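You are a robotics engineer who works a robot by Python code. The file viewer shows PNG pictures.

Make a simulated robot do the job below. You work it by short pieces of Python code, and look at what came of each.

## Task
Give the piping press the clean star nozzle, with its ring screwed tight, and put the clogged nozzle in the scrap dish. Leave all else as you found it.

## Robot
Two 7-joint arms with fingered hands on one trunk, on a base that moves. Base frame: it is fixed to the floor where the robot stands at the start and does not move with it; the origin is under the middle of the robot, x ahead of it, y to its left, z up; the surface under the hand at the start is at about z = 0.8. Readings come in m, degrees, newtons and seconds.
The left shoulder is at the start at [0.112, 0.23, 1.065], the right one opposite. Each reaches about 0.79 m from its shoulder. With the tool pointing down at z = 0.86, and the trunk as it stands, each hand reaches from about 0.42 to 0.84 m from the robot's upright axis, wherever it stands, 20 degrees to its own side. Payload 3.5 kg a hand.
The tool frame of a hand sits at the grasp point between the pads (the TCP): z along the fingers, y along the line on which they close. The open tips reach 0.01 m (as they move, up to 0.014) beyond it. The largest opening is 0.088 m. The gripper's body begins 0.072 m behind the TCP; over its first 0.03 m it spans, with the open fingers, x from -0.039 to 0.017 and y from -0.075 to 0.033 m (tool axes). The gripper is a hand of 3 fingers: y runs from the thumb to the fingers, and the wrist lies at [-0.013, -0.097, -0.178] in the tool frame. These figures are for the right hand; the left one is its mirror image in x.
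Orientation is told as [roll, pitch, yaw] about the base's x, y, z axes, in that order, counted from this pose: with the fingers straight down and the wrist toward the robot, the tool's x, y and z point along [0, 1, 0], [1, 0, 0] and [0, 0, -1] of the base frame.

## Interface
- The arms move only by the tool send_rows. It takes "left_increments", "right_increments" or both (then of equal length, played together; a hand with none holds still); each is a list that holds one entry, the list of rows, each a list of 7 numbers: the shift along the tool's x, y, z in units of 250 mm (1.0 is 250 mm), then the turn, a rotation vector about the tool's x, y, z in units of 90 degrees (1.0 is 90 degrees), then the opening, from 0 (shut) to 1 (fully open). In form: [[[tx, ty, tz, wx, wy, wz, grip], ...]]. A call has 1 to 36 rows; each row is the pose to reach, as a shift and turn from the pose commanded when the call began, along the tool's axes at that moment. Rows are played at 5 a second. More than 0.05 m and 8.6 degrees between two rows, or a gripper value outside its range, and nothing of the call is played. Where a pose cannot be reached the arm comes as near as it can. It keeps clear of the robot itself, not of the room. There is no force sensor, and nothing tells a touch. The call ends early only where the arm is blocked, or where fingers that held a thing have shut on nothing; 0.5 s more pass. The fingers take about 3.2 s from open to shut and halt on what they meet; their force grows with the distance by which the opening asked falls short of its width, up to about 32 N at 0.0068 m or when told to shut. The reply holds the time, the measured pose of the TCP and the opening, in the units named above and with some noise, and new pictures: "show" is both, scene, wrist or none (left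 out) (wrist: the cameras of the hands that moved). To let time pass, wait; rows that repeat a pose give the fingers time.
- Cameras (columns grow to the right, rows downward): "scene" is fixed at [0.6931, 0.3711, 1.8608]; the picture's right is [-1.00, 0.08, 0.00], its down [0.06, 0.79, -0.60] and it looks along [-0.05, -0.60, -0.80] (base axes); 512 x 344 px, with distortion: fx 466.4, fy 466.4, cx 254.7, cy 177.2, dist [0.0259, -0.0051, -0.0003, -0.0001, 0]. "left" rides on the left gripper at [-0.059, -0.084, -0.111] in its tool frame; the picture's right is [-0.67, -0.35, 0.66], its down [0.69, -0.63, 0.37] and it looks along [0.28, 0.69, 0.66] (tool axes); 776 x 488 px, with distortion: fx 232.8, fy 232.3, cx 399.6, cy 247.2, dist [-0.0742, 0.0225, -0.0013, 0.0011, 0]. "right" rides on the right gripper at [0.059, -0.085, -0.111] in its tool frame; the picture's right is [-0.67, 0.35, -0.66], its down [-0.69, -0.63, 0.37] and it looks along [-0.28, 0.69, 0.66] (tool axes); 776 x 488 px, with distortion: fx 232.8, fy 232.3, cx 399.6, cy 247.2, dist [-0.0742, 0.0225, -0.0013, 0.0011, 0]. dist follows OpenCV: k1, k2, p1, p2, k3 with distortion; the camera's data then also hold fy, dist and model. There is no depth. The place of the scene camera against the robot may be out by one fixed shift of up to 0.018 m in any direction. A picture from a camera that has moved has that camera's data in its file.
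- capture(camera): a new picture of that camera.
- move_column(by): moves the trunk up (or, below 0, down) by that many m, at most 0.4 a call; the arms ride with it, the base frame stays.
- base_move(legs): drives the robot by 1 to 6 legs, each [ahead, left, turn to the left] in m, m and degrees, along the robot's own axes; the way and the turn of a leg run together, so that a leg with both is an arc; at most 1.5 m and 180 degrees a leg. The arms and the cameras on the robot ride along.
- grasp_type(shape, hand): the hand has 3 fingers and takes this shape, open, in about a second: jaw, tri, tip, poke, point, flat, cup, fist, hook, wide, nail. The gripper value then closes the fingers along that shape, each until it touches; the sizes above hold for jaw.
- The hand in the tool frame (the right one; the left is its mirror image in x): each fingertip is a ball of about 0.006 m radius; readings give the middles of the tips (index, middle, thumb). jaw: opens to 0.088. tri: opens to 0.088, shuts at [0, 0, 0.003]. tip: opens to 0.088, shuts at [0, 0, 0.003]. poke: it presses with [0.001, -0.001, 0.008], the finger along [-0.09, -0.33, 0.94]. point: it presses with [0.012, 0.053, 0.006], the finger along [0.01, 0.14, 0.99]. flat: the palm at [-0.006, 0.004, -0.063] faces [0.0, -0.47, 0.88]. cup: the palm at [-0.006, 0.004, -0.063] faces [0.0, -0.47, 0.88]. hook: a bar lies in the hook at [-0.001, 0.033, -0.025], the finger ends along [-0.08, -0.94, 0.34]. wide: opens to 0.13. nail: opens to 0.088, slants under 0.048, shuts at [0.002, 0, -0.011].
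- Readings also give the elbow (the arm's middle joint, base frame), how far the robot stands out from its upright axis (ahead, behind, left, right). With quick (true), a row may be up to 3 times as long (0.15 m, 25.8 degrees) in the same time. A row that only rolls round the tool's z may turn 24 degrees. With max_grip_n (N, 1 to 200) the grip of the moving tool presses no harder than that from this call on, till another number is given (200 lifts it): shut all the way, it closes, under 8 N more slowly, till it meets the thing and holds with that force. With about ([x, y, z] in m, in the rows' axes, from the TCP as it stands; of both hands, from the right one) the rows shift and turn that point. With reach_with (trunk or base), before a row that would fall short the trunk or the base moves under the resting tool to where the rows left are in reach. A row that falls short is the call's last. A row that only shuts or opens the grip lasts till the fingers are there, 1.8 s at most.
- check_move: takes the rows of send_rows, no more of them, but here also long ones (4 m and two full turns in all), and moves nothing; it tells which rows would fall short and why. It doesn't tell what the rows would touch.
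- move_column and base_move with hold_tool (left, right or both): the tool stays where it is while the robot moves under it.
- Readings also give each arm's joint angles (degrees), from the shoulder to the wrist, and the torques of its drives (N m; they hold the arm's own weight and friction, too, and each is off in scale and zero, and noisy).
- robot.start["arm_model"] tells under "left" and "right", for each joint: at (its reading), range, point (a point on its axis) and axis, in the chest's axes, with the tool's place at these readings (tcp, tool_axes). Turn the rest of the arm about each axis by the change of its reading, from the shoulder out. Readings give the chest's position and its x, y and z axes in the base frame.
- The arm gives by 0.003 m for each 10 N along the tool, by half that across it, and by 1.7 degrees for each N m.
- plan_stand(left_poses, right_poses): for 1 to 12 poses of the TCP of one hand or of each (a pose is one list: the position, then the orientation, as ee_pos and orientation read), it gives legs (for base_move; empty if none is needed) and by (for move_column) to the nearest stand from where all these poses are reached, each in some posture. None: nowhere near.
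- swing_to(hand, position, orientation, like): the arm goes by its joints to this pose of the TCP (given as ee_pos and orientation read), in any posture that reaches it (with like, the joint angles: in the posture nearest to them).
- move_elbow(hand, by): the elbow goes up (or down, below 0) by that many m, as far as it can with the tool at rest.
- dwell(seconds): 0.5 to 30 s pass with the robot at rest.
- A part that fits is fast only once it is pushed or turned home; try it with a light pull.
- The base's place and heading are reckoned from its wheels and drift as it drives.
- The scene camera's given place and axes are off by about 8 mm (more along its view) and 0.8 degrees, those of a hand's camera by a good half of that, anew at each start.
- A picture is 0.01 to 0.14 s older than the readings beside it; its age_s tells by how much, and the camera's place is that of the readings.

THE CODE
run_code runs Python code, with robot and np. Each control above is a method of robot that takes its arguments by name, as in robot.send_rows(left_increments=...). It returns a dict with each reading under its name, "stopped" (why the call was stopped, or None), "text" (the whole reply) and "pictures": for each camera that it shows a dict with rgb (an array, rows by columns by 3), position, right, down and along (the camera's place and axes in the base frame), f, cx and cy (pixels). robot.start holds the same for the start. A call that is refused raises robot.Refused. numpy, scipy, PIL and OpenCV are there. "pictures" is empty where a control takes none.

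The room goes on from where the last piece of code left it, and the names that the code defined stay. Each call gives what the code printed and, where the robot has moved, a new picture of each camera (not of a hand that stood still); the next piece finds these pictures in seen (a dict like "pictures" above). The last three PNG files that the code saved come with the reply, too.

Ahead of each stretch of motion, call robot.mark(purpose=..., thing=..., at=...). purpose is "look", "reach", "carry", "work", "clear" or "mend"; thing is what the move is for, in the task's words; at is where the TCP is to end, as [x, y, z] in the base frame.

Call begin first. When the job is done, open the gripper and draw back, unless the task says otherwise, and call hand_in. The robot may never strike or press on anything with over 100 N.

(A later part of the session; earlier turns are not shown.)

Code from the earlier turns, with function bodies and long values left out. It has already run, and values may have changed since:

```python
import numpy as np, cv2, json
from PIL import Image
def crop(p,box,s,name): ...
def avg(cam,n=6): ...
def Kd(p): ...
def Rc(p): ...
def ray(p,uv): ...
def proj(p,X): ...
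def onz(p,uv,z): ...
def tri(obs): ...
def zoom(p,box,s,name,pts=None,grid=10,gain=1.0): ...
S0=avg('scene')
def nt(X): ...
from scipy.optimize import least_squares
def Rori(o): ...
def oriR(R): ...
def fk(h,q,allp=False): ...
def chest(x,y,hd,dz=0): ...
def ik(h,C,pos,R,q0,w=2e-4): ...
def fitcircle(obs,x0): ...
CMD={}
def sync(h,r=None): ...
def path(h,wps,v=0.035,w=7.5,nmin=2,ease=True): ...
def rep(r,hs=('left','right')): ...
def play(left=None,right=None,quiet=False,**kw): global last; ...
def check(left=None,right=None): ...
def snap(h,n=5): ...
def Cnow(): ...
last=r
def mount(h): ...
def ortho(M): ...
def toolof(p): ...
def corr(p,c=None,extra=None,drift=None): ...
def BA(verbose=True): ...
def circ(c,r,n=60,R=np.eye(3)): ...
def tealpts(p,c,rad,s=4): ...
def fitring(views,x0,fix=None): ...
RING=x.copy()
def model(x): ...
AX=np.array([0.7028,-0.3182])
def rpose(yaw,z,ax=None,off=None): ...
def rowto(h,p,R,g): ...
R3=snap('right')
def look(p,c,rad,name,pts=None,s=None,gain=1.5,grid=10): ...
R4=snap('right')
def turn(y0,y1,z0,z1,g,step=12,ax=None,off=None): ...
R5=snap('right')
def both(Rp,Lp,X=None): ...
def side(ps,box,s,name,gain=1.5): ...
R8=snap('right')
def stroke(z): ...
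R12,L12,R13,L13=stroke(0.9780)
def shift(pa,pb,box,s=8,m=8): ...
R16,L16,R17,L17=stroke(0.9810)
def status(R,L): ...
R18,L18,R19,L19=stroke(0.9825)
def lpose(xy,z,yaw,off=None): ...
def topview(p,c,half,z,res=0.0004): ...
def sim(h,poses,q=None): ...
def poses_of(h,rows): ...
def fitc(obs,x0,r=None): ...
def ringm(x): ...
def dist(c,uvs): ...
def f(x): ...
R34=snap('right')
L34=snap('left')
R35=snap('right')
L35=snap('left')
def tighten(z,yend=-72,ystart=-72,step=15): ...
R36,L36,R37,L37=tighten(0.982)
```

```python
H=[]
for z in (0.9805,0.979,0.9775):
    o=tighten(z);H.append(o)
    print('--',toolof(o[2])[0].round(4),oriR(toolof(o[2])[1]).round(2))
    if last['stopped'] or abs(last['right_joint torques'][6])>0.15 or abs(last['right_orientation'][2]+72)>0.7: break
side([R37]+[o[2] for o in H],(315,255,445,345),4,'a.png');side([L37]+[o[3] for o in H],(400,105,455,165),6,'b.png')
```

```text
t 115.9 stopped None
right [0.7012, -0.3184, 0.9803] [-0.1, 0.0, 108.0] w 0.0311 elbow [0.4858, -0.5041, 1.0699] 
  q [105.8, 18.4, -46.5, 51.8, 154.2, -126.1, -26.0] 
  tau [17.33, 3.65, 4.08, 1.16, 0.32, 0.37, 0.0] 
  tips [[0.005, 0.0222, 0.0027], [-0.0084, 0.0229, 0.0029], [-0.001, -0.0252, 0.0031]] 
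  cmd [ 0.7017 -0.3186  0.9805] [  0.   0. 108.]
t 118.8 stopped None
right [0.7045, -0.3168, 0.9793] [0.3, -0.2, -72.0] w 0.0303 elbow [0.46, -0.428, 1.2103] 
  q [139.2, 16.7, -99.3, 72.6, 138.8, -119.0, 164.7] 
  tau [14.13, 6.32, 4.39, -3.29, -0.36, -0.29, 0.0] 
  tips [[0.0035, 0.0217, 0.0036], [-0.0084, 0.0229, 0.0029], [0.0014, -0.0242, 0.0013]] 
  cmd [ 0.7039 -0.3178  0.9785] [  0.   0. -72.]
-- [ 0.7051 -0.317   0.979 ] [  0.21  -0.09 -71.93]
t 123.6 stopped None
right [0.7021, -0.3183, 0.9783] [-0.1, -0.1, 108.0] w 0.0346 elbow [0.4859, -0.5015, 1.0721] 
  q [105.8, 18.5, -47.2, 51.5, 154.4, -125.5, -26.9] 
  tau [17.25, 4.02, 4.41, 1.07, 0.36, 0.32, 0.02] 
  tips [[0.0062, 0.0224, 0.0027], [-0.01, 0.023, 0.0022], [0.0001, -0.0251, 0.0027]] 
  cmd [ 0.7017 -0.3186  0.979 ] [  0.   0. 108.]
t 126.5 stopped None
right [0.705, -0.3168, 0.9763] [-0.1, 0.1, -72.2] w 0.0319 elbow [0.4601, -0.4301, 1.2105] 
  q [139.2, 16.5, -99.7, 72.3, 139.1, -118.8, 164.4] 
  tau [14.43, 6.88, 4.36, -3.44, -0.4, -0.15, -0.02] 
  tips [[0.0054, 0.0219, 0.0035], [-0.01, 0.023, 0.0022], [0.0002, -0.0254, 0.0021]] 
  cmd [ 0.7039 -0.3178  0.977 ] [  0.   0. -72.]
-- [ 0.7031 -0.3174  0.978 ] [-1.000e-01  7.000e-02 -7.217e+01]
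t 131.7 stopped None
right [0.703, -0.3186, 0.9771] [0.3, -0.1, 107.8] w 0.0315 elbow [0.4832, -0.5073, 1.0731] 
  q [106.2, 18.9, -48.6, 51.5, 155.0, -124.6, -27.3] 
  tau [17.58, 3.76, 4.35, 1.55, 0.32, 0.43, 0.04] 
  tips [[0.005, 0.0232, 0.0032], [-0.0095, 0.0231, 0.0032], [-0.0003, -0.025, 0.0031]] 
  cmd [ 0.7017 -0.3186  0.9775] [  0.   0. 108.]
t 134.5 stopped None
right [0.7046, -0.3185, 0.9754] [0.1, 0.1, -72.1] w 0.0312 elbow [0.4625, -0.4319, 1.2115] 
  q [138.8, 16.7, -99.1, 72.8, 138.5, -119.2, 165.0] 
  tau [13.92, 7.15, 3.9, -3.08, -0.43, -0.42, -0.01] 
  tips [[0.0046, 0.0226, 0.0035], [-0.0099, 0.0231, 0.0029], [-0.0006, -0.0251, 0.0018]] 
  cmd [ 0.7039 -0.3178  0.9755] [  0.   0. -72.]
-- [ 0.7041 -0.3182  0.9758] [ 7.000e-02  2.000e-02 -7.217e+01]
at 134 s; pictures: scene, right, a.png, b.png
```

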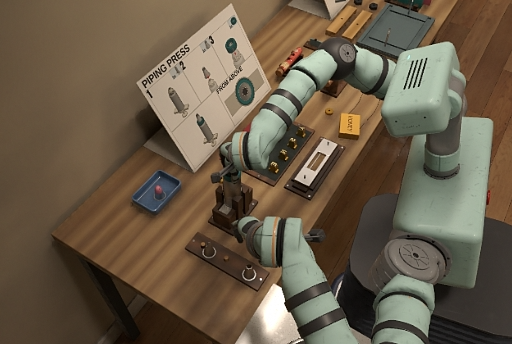

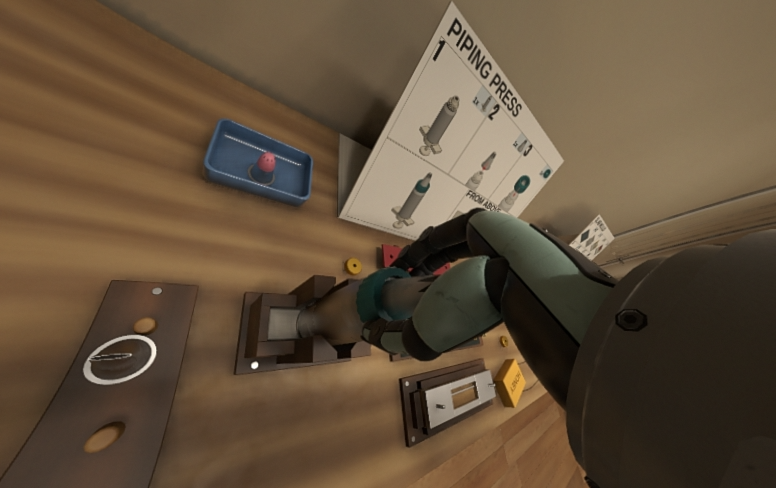

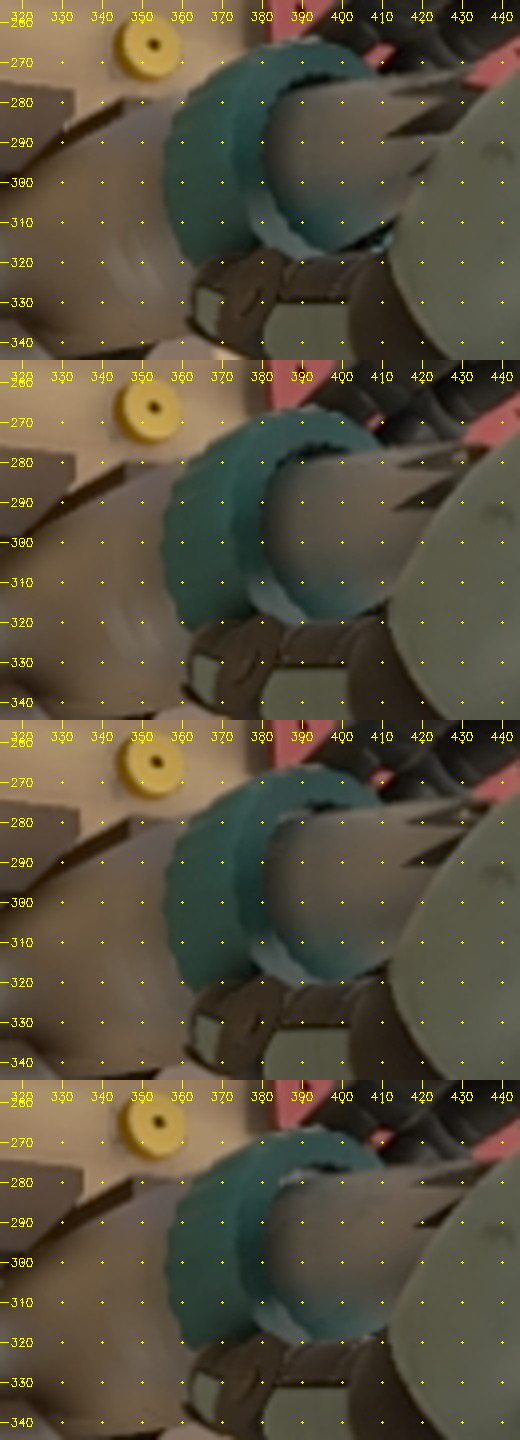

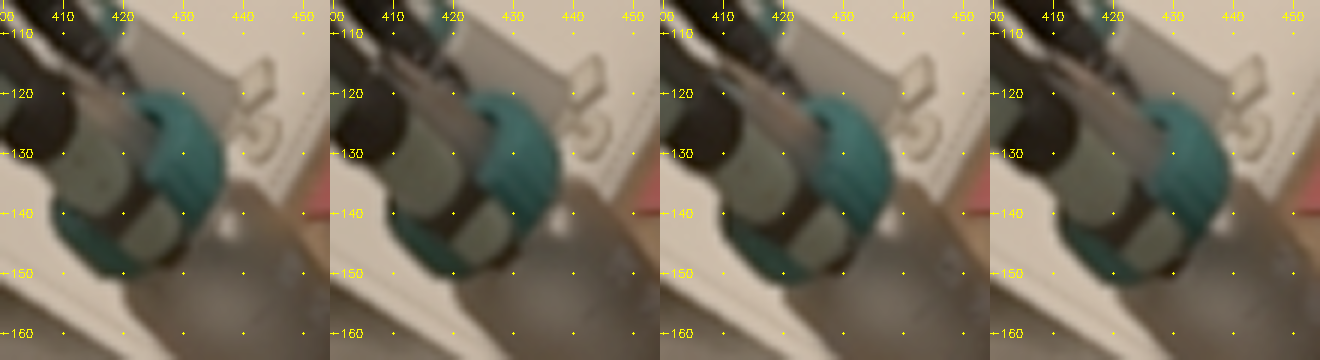

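```python
R38,L38,R39,L39=tighten(0.976,yend=-12)
yaw=-12;TR=[]
def zc(y): return 0.976-0.002*(108-y)/180
def tstep(d):
    global yaw
    r=play(right=turn(yaw,yaw-d,CMD['right'][0][2],max(0.974,CMD['right'][0][2]-0.002*d/180),0.3,step=7),quiet=True);yaw-=d
    print(yaw,r['right_orientation'],r['right_ee_pos'],r['right_joint torques'][3:],r['right_fingertips'],r['right_joint angles'][6])
    TR.append((yaw,snap('right',3)));return abs(r['right_joint torques'][6])
tq=abs(last['right_joint torques'][6])
while tq<0.15 and yaw>-70 and not last['stopped']:
    tq=tstep(15)
side([R39]+[p for _,p in TR[-3:]],(245,255,445,360),3.4,'a.png')
```

```text
t 139.7 stopped None
right [0.7004, -0.3182, 0.9753] [0.2, 0.0, 107.8] w 0.0323 elbow [0.4821, -0.5064, 1.0666] 
  q [106.0, 19.0, -48.9, 51.9, 154.7, -124.1, -27.6] 
  tau [17.38, 3.83, 4.72, 1.54, 0.38, 0.46, 0.02] 
  tips [[0.0047, 0.0221, 0.0022], [-0.0086, 0.0235, 0.0028], [0.0001, -0.0247, 0.002]] 
  cmd [ 0.7017 -0.3186  0.976 ] [  0.   0. 108.]
t 141.8 stopped None
right [0.7031, -0.3185, 0.9747] [0.1, 0.0, -12.2] w 0.0307 elbow [0.4511, -0.5573, 1.1542] 
  q [120.3, 34.9, -77.2, 97.5, 100.3, -95.8, 108.5] 
  tau [14.6, 4.27, 5.82, -2.22, -0.38, -0.19, 0.06] 
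  tips [[0.0068, 0.0219, 0.0025], [-0.0095, 0.0231, 0.0036], [0.0002, -0.025, 0.0029]] 
  cmd [ 0.703  -0.317   0.9747] [  0.   0. -12.]
-27 [0.0, 0.1, -27.0] [0.7028, -0.3182, 0.9747] [-2.37, -0.39, -0.02, 0.01] [[0.0068, 0.0219, 0.0025], [-0.0095, 0.0231, 0.0036], [0.0003, -0.025, 0.0017]] 125.5
-42 [-0.3, 0.2, -41.9] [0.7032, -0.3174, 0.974] [-2.09, -0.4, -0.21, -0.01] [[0.0068, 0.0219, 0.0025], [-0.0095, 0.0231, 0.0036], [0.0003, -0.025, 0.0017]] 140.9
-57 [-0.1, -0.2, -56.8] [0.7028, -0.3175, 0.9742] [-3.19, -0.14, -0.37, 0.07] [[0.0068, 0.0219, 0.0025], [-0.0086, 0.0228, 0.0047], [-0.001, -0.0256, 0.0015]] 153.7
-72 [0.0, -0.2, -71.5] [0.7033, -0.3173, 0.974] [-3.6, -0.31, -0.08, 0.19] [[0.0068, 0.0219, 0.0025], [-0.0078, 0.0223, 0.0043], [-0.0019, -0.0262, 0.0024]] 164.0
at 146 s; pictures: scene, a.png
```

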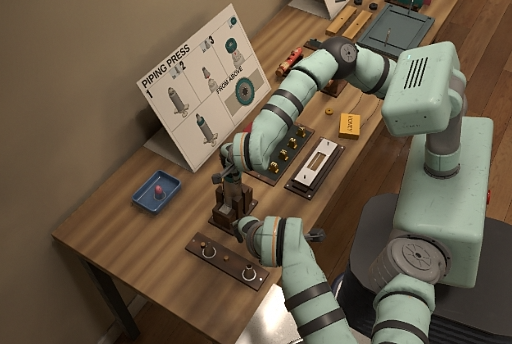

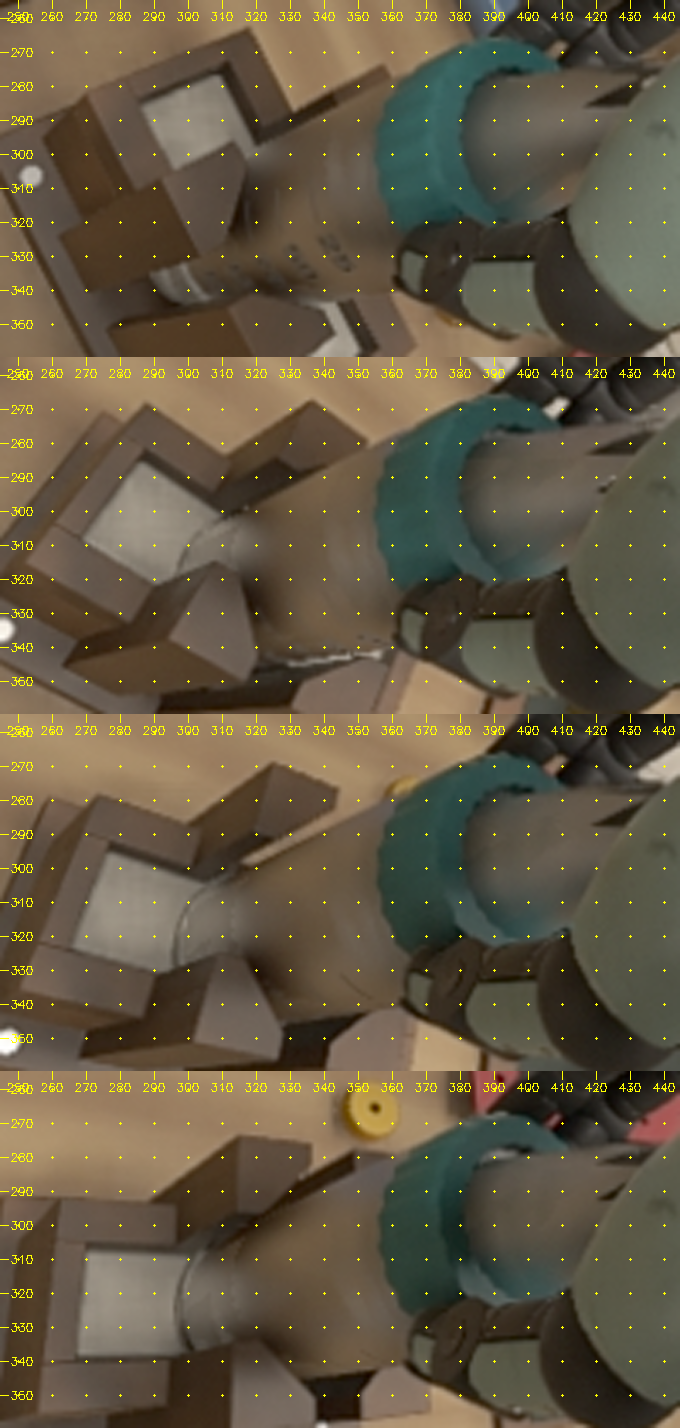

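```python
t=robot.check_move(right_increments=[turn(yaw,yaw-8,0.974,0.974,0.3,step=4)])['text'];print(t)
if 'short' not in t:
    for i in range(2):
        tq=tstep(4)
        if tq>0.5 or last['stopped']: break
side([R4]+[p for _,p in TR[-3:]],(340,258,430,338),5,'a.png',gain=1.9)
```

```text
every row is in reach
right fingertips at the last pose, as now bent (base frame): [[0.714, -0.338, 0.971], [0.7, -0.342, 0.97], [0.698, -0.293, 0.972]]
-76 [-0.1, -0.3, -75.4] [0.7035, -0.3174, 0.974] [-4.23, -0.27, -0.14, 0.22] [[0.0052, 0.0218, 0.0029], [-0.0078, 0.0223, 0.0043], [-0.0019, -0.0262, 0.0024]] 166.3
-80 [-0.3, 0.1, -79.3] [0.7051, -0.3177, 0.9761] [-4.17, -0.1, 0.12, 0.34] [[0.0063, 0.0213, 0.0024], [-0.0078, 0.0223, 0.0043], [0.0001, -0.0258, 0.002]] 168.6
at 147 s; pictures: scene, right, a.png
```

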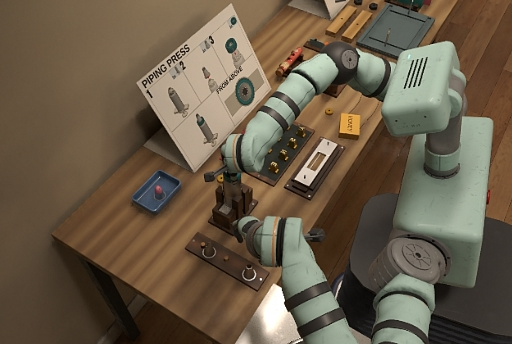

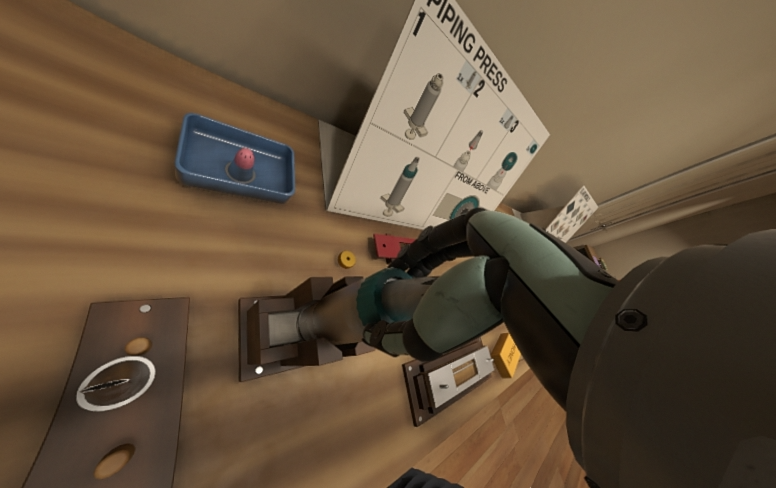

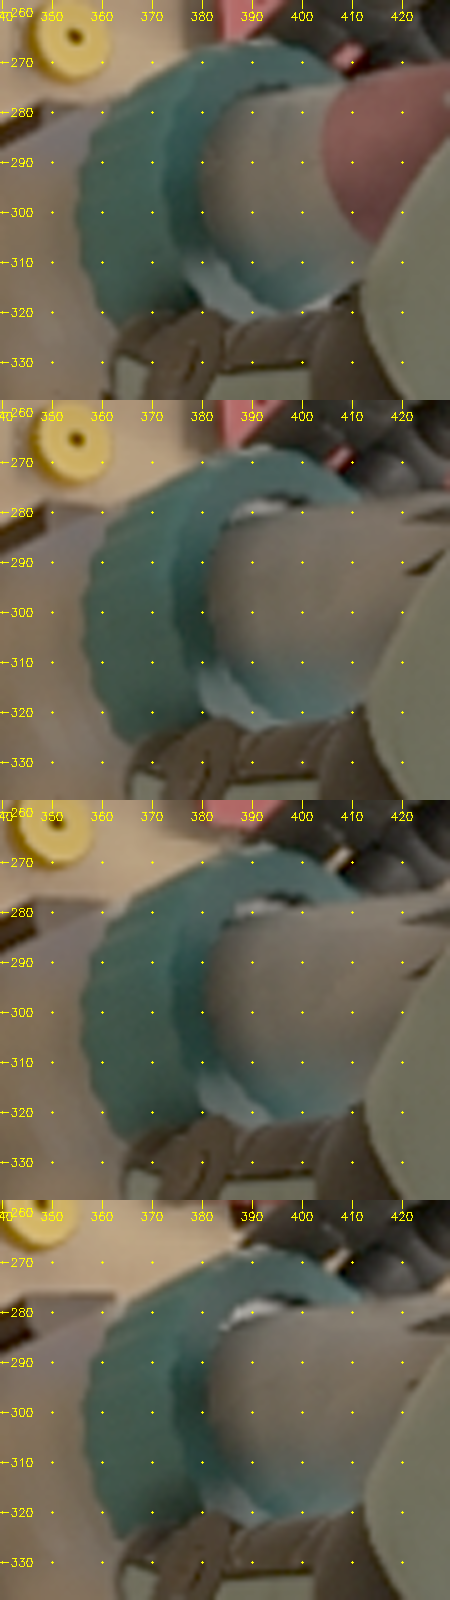

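```python
robot.mark(purpose='work',thing='ring of the piping press',at=rpose(-50,0.9745)[0].round(4).tolist())
play(right=[[0,0,0,0,0,0,0.64]])
R40=snap('right');L40=snap('left')
play(right=turn(yaw,-20,CMD['right'][0][2],0.9745,0.64,step=15),quiet=True);yaw=-20
play(right=[[0,0,0,0,0,0,0.3]])
TR=[(yaw,snap('right'))];L41=snap('left')
tq=tstep(7)
for i in range(2):
    if tq>0.55 or last['stopped']: break
    tq=tstep(5)
def unwrap(p,r=0.0207,zs=np.linspace(0.980,0.962,40),az=np.arange(20,200,0.2)):
    q=corr(p);a=np.radians(az)
    X=np.array([[AX[0]+r*np.cos(t),AX[1]+r*np.sin(t),z] for z in zs for t in a]);uv=proj(q,X).reshape(len(zs),len(a),2).astype(np.float32)
    return cv2.remap(p['rgb'],uv[...,0],uv[...,1],cv2.INTER_CUBIC)
side([p for _,p in TR],(345,258,400,338),6,'a.png',gain=1.7)
```

```text
t 148.4 stopped None
right [0.7048, -0.3176, 0.9757] [-0.2, 0.0, -79.8] w 0.0571 elbow [0.4583, -0.4143, 1.2086] 
  q [140.8, 13.2, -103.9, 67.3, 146.0, -120.4, 169.0] 
  tau [13.59, 6.49, 3.48, -3.58, -0.27, -0.24, 0.01] 
  tips [[0.0049, 0.0338, 0.0021], [-0.0093, 0.0337, 0.0045], [-0.001, -0.0361, 0.0029]] 
  cmd [ 0.704 -0.318  0.974] [  0.   0. -80.]
t 151.0 stopped None
right [0.7036, -0.3171, 0.9734] [-0.1, -0.2, -20.2] w 0.0318 elbow [0.4521, -0.5367, 1.1655] 
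  q [122.5, 32.9, -79.6, 96.1, 102.8, -100.3, 118.4] 
  tau [15.22, 4.74, 6.13, -2.17, -0.46, -0.12, 0.03] 
  tips [[0.0052, 0.0236, 0.0032], [-0.0091, 0.0229, 0.0028], [0.0001, -0.0251, 0.0028]] 
  cmd [ 0.7032 -0.3171  0.9745] [  0.   0. -20.]
-27 [-0.3, -0.1, -26.8] [0.7038, -0.3167, 0.9735] [-2.4, -0.58, -0.27, 0.1] [[0.0054, 0.023, 0.0029], [-0.0091, 0.0229, 0.0028], [-0.002, -0.0252, 0.0014]] 125.6
-32 [-0.2, 0.2, -31.5] [0.7036, -0.3168, 0.9737] [-2.04, -0.17, -0.17, 0.2] [[0.0058, 0.0225, 0.0027], [-0.0092, 0.0234, 0.0045], [-0.0036, -0.0253, 0.0018]] 130.6
-37 [-0.1, 0.0, -36.1] [0.7033, -0.3173, 0.9737] [-2.4, -0.23, -0.05, 0.32] [[0.0061, 0.022, 0.0047], [-0.0102, 0.0227, 0.0028], [-0.0036, -0.0253, 0.0018]] 135.3
at 153 s; pictures: scene, right, a.png
```

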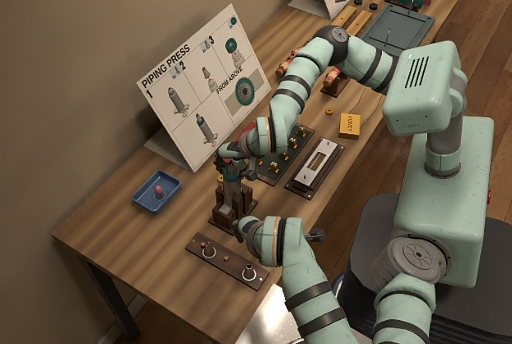

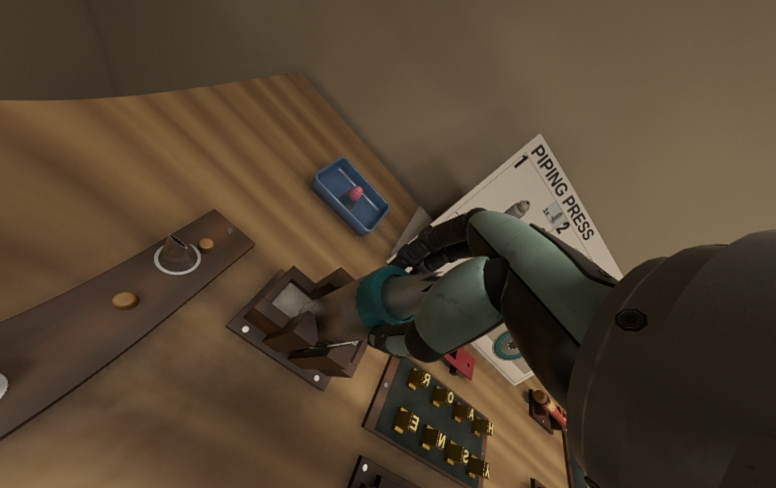

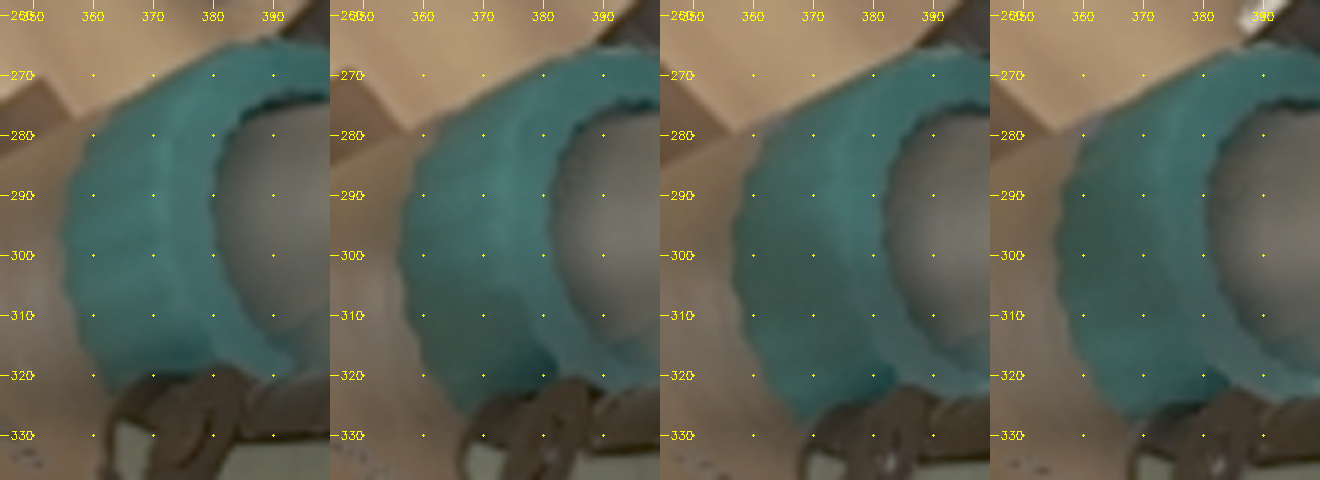

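```python
from scipy.ndimage import map_coordinates
def ribs(p):
    q=corr(p);yw=oriR(toolof(p)[1])[2]
    a=p['rgb'].astype(float);f=((a[...,1]+a[...,2])/2-a[...,0])/(a.sum(2)/3)
    pts=[]
    for v in np.arange(281,319,0.25):
        us=np.arange(345,372,0.05);pr=map_coordinates(f,[v+0*us,us],order=1);i=np.argmax(pr>0.08);pts.append(onz(q,(us[i],v),0.963)[:2])
    pts=np.array(pts)
    c=least_squares(lambda x:np.linalg.norm(pts-x,axis=1)-0.0205,AX).x
    r=np.linalg.norm(pts-c,axis=1);az=np.degrees(np.unwrap(np.arctan2(*(pts-c).T[::-1])))
    r=r-np.polyval(np.polyfit(az,r,3),az)
    amp={n:np.mean(r*np.exp(1j*np.radians(az)*n)) for n in range(16,40)}
    return yw,max(amp,key=lambda n:abs(amp[n])),amp
for n,p in [('H0',H[0][2]),('H1',H[1][2]),('H2',H[2][2]),('R38',R38),('R39',R39),('R40',R40)]+TR:
    yw,nb,amp=ribs(p);print(n,round(yw,1),nb,[(k,round(abs(amp[k])*1e3,3),round(np.degrees(np.angle(amp[k]))/k,1)) for k in (24,)])
```

```text
code57:5: RuntimeWarning: invalid value encountered in divide
  a=p['rgb'].astype(float);f=((a[...,1]+a[...,2])/2-a[...,0])/(a.sum(2)/3)
H0 -71.9 22 [(24, np.float64(0.109), np.float64(7.2))]
H1 -72.2 22 [(24, np.float64(0.109), np.float64(7.2))]
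H2 -72.2 23 [(24, np.float64(0.125), np.float64(7.0))]
R38 108.0 23 [(24, np.float64(0.093), np.float64(-5.7))]
R39 -12.2 23 [(24, np.float64(0.104), np.float64(7.2))]
R40 -79.9 23 [(24, np.float64(0.13), np.float64(-6.0))]
-20 -20.1 23 [(24, np.float64(0.12), np.float64(-5.2))]
-27 -26.8 23 [(24, np.float64(0.123), np.float64(-6.0))]
-32 -31.5 23 [(24, np.float64(0.127), np.float64(-7.1))]
-37 -36.2 23 [(24, np.float64(0.12), np.float64(7.3))]
at 153 s; pictures: none, as the robot has not moved
```

```python
tq=tstep(6)
yw,nb,amp=ribs(TR[-1][1]);print(round(yw,1),round(np.degrees(np.angle(amp[24]))/24,1))
```

```text
-43 [-0.2, 0.0, -42.5] [0.7041, -0.3162, 0.9741] [-2.46, -0.01, -0.24, 0.28] [[0.0055, 0.0208, 0.003], [-0.0102, 0.0229, 0.0042], [0.0054, -0.0249, 0.0026]] 141.2
-42.4 0.7
at 154 s; pictures: scene, right
```

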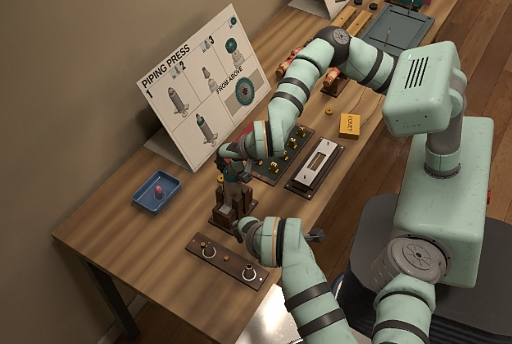

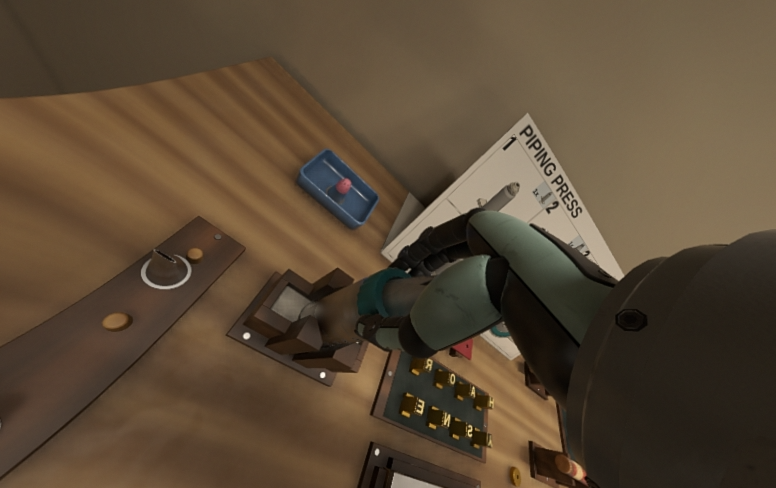

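```python
import warnings;warnings.filterwarnings('ignore')
def ribprof(p,v0=279,v1=315):
    q=corr(p);a=p['rgb'].astype(float);f=((a[...,1]+a[...,2])/2-a[...,0])/(a.sum(2)/3+1e-6)
    pts=[]
    for v in np.arange(v0,v1,0.25):
        us=np.arange(345,372,0.05);pr=map_coordinates(f,[v+0*us,us],order=1);i=np.argmax(pr>0.08);pts.append(onz(q,(us[i],v),0.963)[:2])
    pts=np.array(pts)
    c=least_squares(lambda x:np.linalg.norm(pts-x,axis=1)-0.0205,AX).x
    r=np.linalg.norm(pts-c,axis=1);az=np.degrees(np.unwrap(np.arctan2(*(pts-c).T[::-1])))
    return az,r-np.polyval(np.polyfit(az,r,3),az),c
im=np.full((750,1100,3),255,np.uint8)
for i,(n,p) in enumerate([('R40',R40)]+TR):
    az,r,c=ribprof(p);print(n,c.round(4),round(np.degrees(np.angle(np.mean(r*np.exp(1j*np.radians(az)*24))))/24,1))
    cv2.polylines(im,[np.c_[(az+10)*6,70+i*120-r*1e5].astype(np.int32)],False,(0,0,0),2);cv2.putText(im,str(n),(1000,70+i*120),0,.6,(0,0,0))
for a in range(0,170,15): cv2.line(im,((a+10)*6,0),((a+10)*6,750),(200,0,0),1)
Image.fromarray(im).save('b.png')
side([p for _,p in (TR[0],TR[-2],TR[-1])],(240,258,440,370),4,'a.png',gain=1.7)
```

```text
R40 [ 0.7011 -0.3179] -6.4
-20 [ 0.7021 -0.317 ] -5.7
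-27 [ 0.7024 -0.3182] -6.0
-32 [ 0.7014 -0.3186] -6.9
-37 [ 0.7023 -0.3184] -7.1
-43 [ 0.6992 -0.3171] 4.7
at 154 s; pictures: b.png, a.png
```

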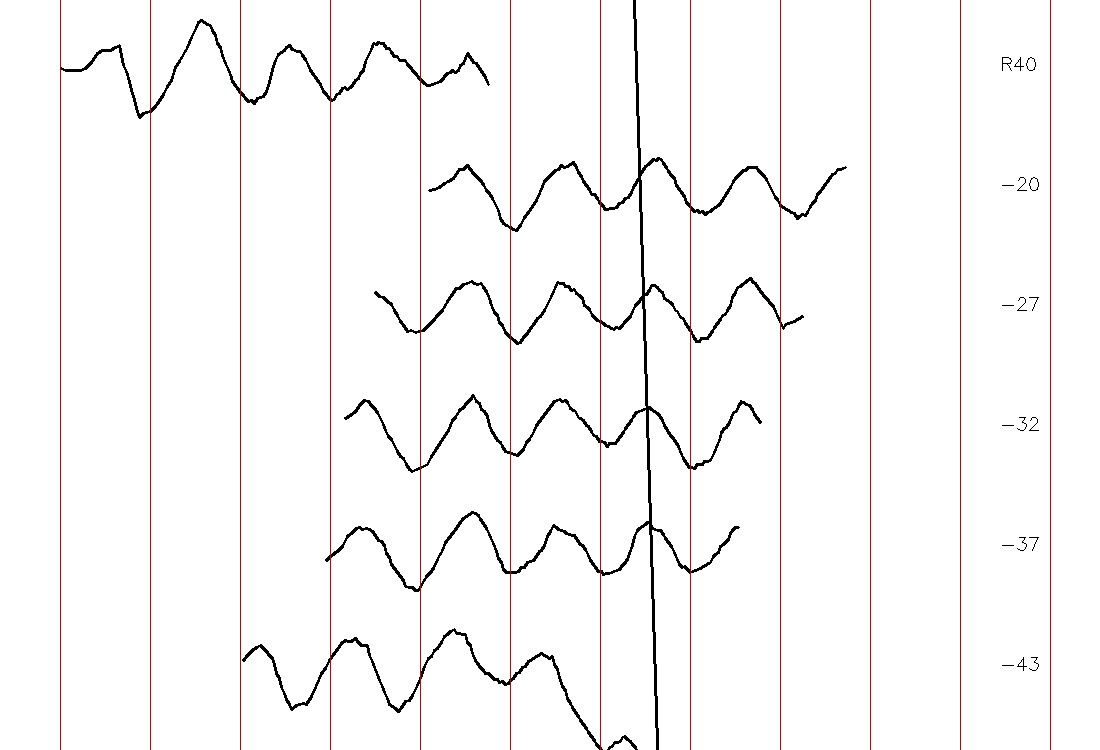

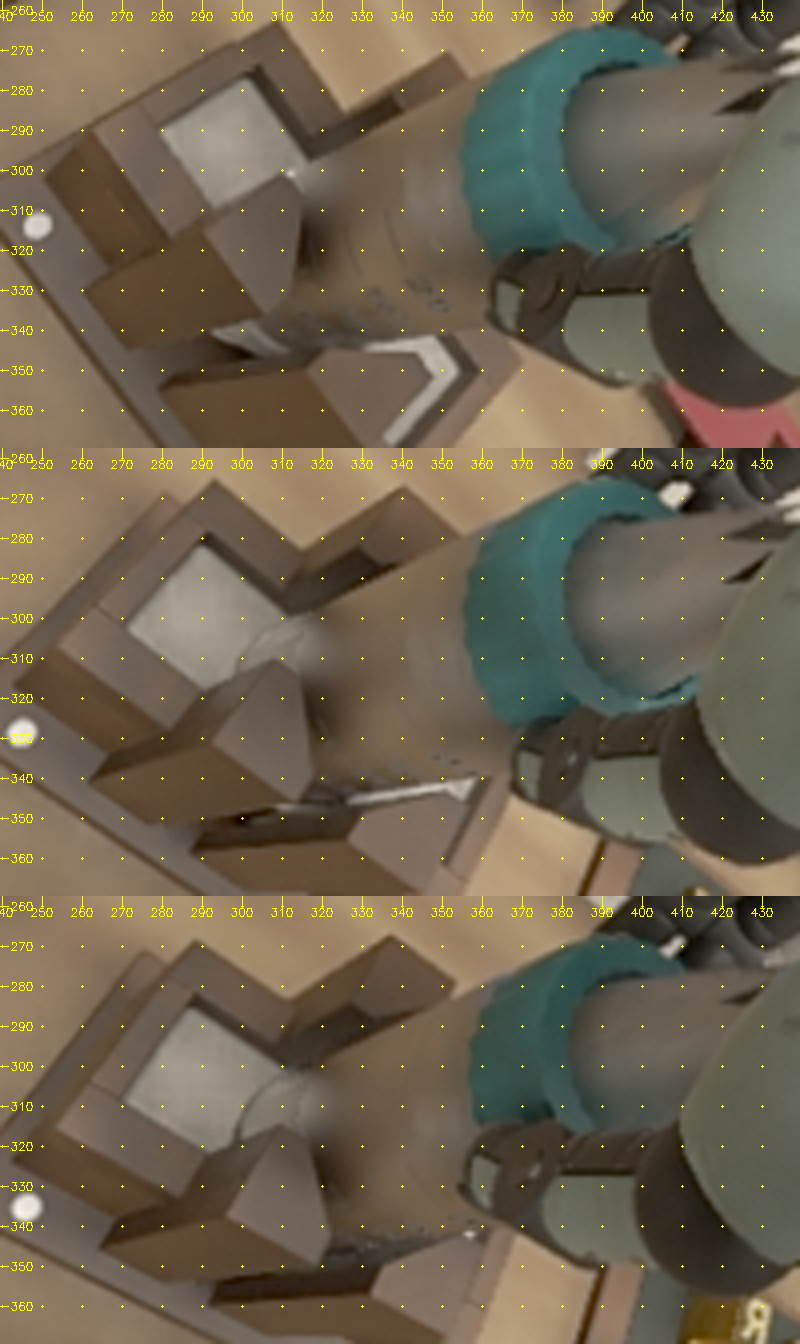

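```python
robot.mark(purpose='clear',thing='ring of the piping press',at=[0.62,-0.42,1.08])
play(right=[[0,0,0,0,0,0,0.7]])
R42=snap('right');L42=snap('left')
for n,p in [('R3',R3),('R4',R4),('R5',R5),('R8',R8),('R12',R12),('R18',R18),('R40',R40),('-37',TR[-2][1]),('-43',TR[-1][1]),('R42',R42)]:
    az,r,c=ribprof(p,281,310 if n=='-43' else 316);print(n,c.round(4),round(np.degrees(np.angle(np.mean(r*np.exp(1j*np.radians(az)*24))))/24,1))
side([R3,R40,R42],(315,255,445,345),5,'a.png')
```

```text
t 155.2 stopped None
right [0.7037, -0.3171, 0.9749] [-0.3, 0.1, -43.1] w 0.0649 elbow [0.4554, -0.4905, 1.1963] 
  q [131.2, 26.4, -88.8, 88.1, 116.3, -108.6, 141.6] 
  tau [13.82, 4.66, 5.02, -2.63, -0.35, -0.2, 0.01] 
  tips [[0.0057, 0.0373, 0.0039], [-0.0102, 0.0365, 0.0037], [0.0003, -0.0388, 0.0032]] 
  cmd [ 0.7036 -0.3173  0.9742] [  0.   0. -43.]
R3 [ 0.7017 -0.3176] -4.3
R4 [ 0.7006 -0.3173] -6.4
R5 [ 0.7003 -0.3173] 4.5
R8 [ 0.7005 -0.3199] -6.8
R12 [ 0.7023 -0.32  ] -7.4
R18 [ 0.7004 -0.3234] -6.6
R40 [ 0.7011 -0.3179] -6.4
-37 [ 0.702  -0.3184] 7.4
-43 [ 0.6997 -0.3176] 6.4
R42 [ 0.701 -0.318] -7.3
at 155 s; pictures: scene, right, a.png
```

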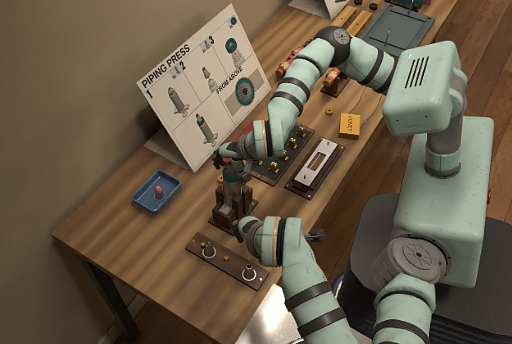

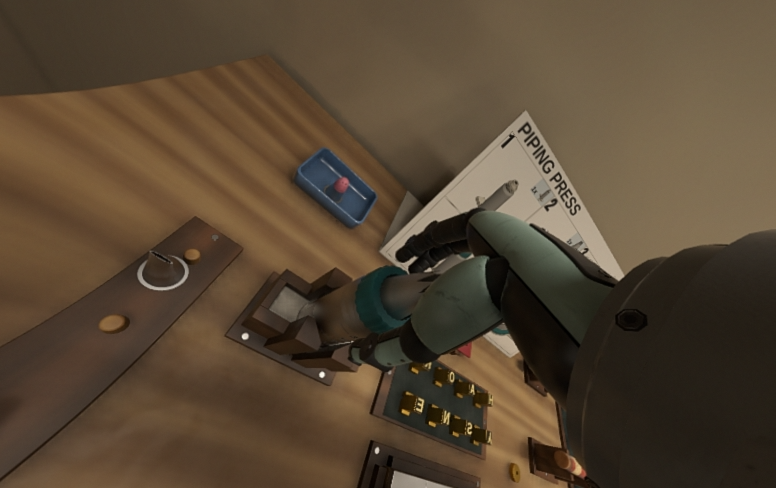

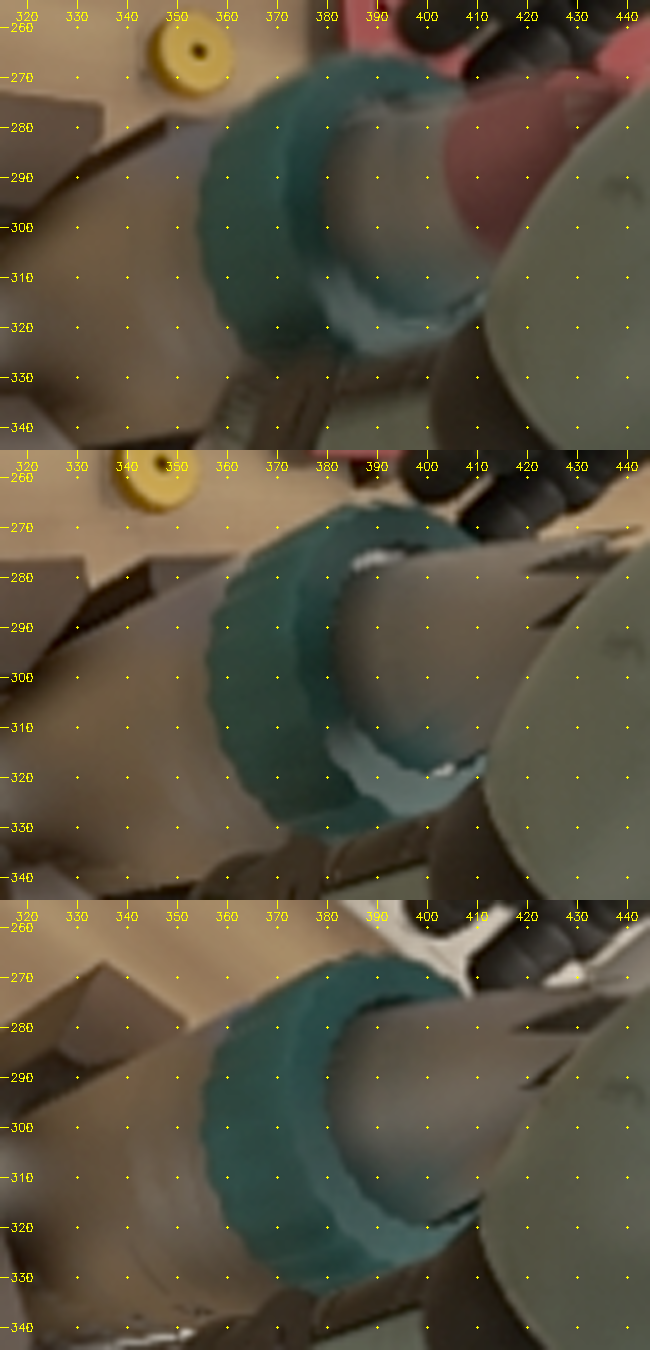

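```python
rows=path('right',[(*rpose(-43,1.045),0.9),([0.61,-0.37,1.10],[0,0,-28],1.0)],v=0.03)
t=robot.check_move(right_increments=[rows])['text'];print(t)
if 'short' not in t:
    robot.mark(purpose='clear',thing='ring of the piping press',at=[0.61,-0.37,1.10])
    play(right=rows,left=[[0,0,0,0,0,0,min(1.0,0.55+0.06*(k+1))] for k in range(len(rows))])
    R43=snap('right');L43=snap('left');S43=snap('scene')
    print(RING,fitring([corr(R43),corr(L43),corr(S43)],RING,fix=RING[3:]))
    print(fitring([corr(S0)],RING,fix=RING[3:])[1],tealpts(S0,(231,174),14).max(0),tealpts(S43,(231,174),14).max(0))
    side([S0,S43],(120,140,280,300),4.5,'a.png',gain=1.2)
    look(R43,[*AX,0.97],50,'b.png',model(RING)[:120]);look(L43,[*AX,0.95],55,'c.png',model(RING)[:120])
```

```text
every row is in reach
right fingertips at the last pose, as now bent (base frame): [[0.645, -0.383, 1.096], [0.638, -0.396, 1.096], [0.577, -0.351, 1.097]]
t 157.3 stopped None
left [0.6681, -0.0707, 1.0513] [0.0, -0.2, -60.0] w 0.0863 elbow [0.505, 0.2703, 1.1514] 
  q [117.8, 118.2, -71.5, 132.2, 139.4, -78.4, 31.7] 
  tau [5.07, -0.64, 4.66, -2.16, -0.2, 0.19, 0.11] 
  tips [[-0.0041, 0.0481, 0.0034], [0.0098, 0.05, 0.0028], [-0.0003, -0.0499, 0.0006]] 
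  cmd [ 0.67 -0.07  1.05] [  0.   0. -60.]
right [0.6094, -0.37, 1.101] [0.0, -0.1, -28.1] w 0.0853 elbow [0.3678, -0.5782, 1.2516] 
  q [138.8, 50.9, -77.1, 107.7, 129.0, -113.4, 127.3] 
  tau [11.72, 2.55, 4.49, -3.42, -0.31, -0.19, -0.02] 
  tips [[0.0066, 0.049, 0.0021], [-0.0091, 0.0496, 0.0023], [-0.0003, -0.0503, -0.0001]] 
  cmd [ 0.61 -0.37  1.1 ] [  0.   0. -28.]
[ 0.7031 -0.3183  0.9711  0.0165  0.0205] (array([ 0.7036, -0.3185,  0.9695]), array([0.74, 0.81, 0.31]))
[0.17] [239.875 182.125] [239.875 181.875]
at 157 s; pictures: scene, right, left, a.png, b.png, c.png
```

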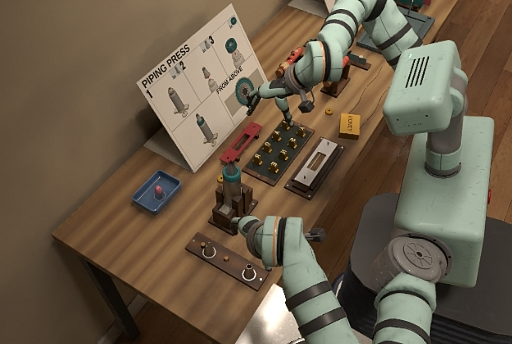

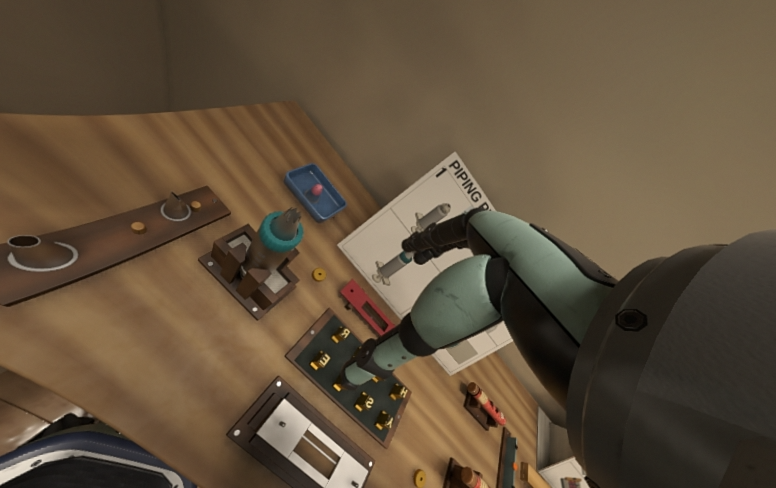

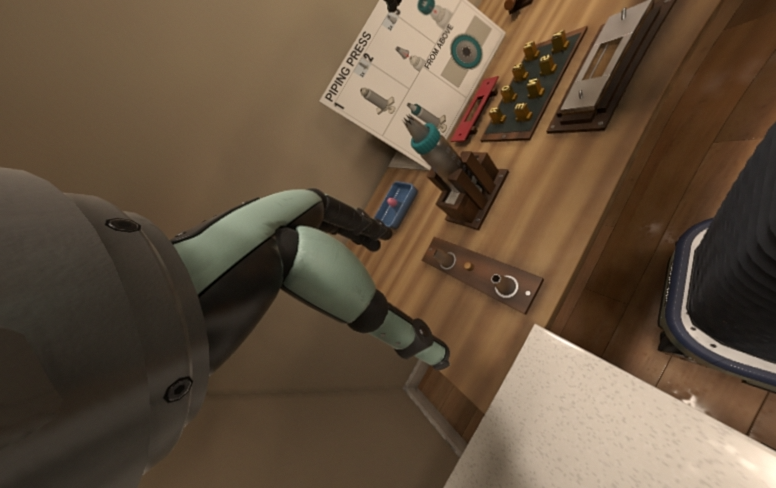

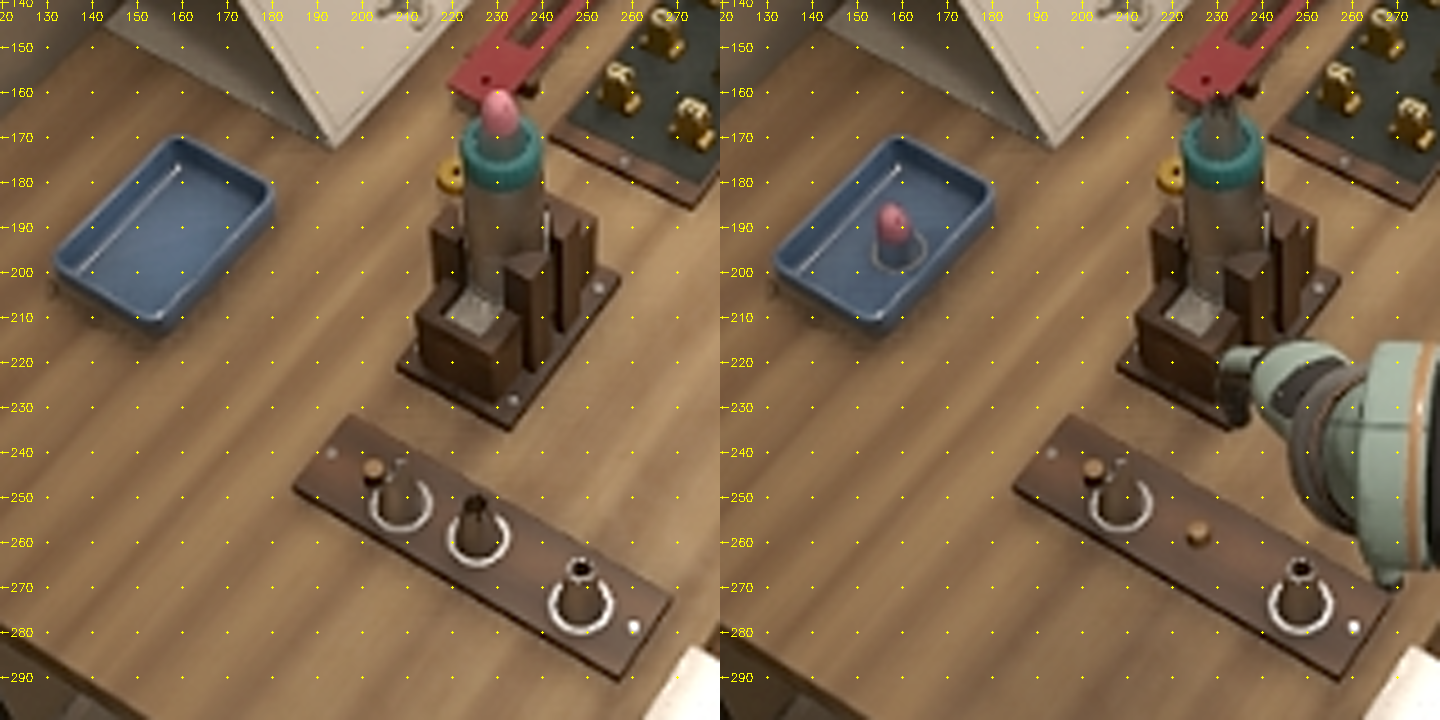

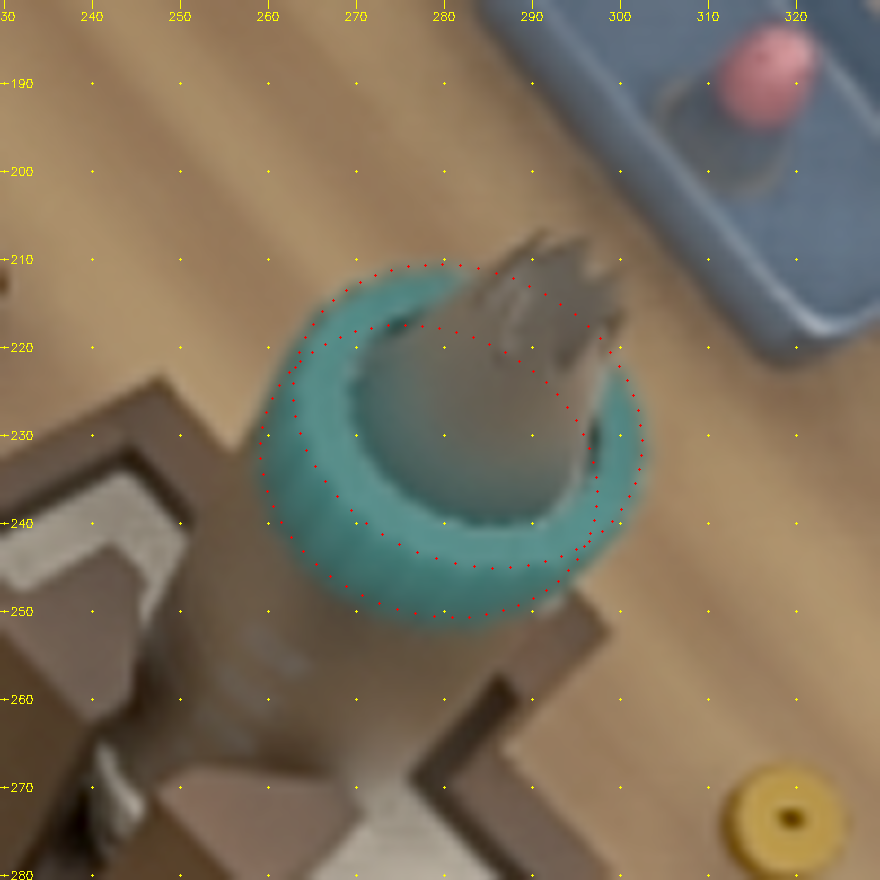

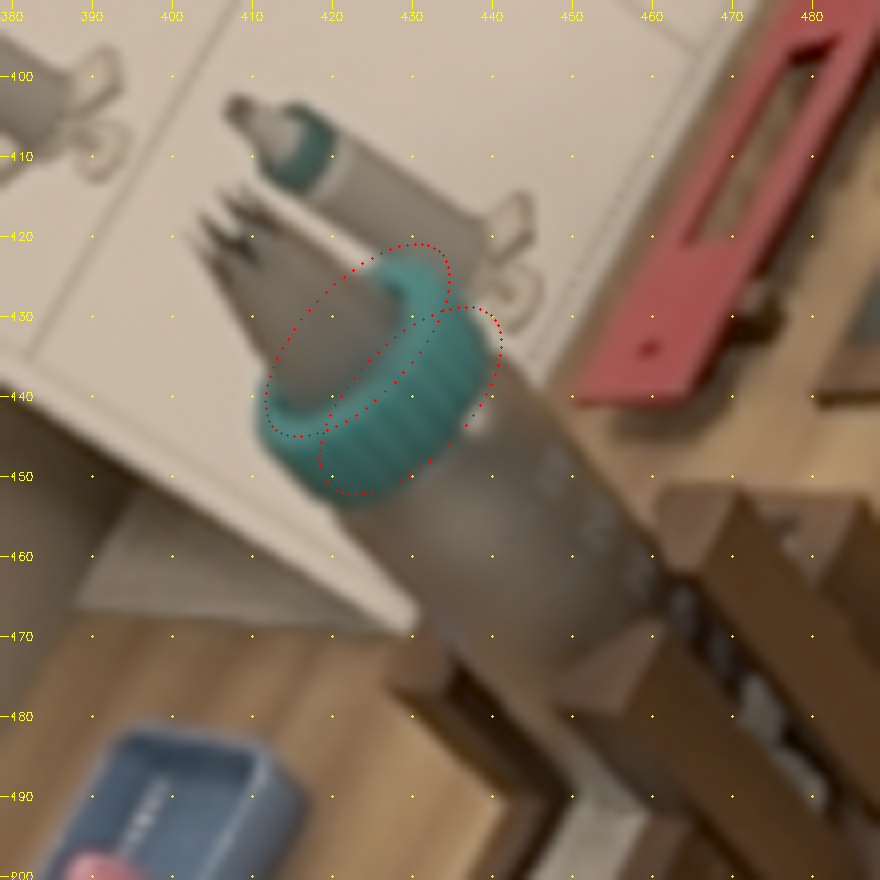

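Request:
hand_in()

```text
Handed in.
```

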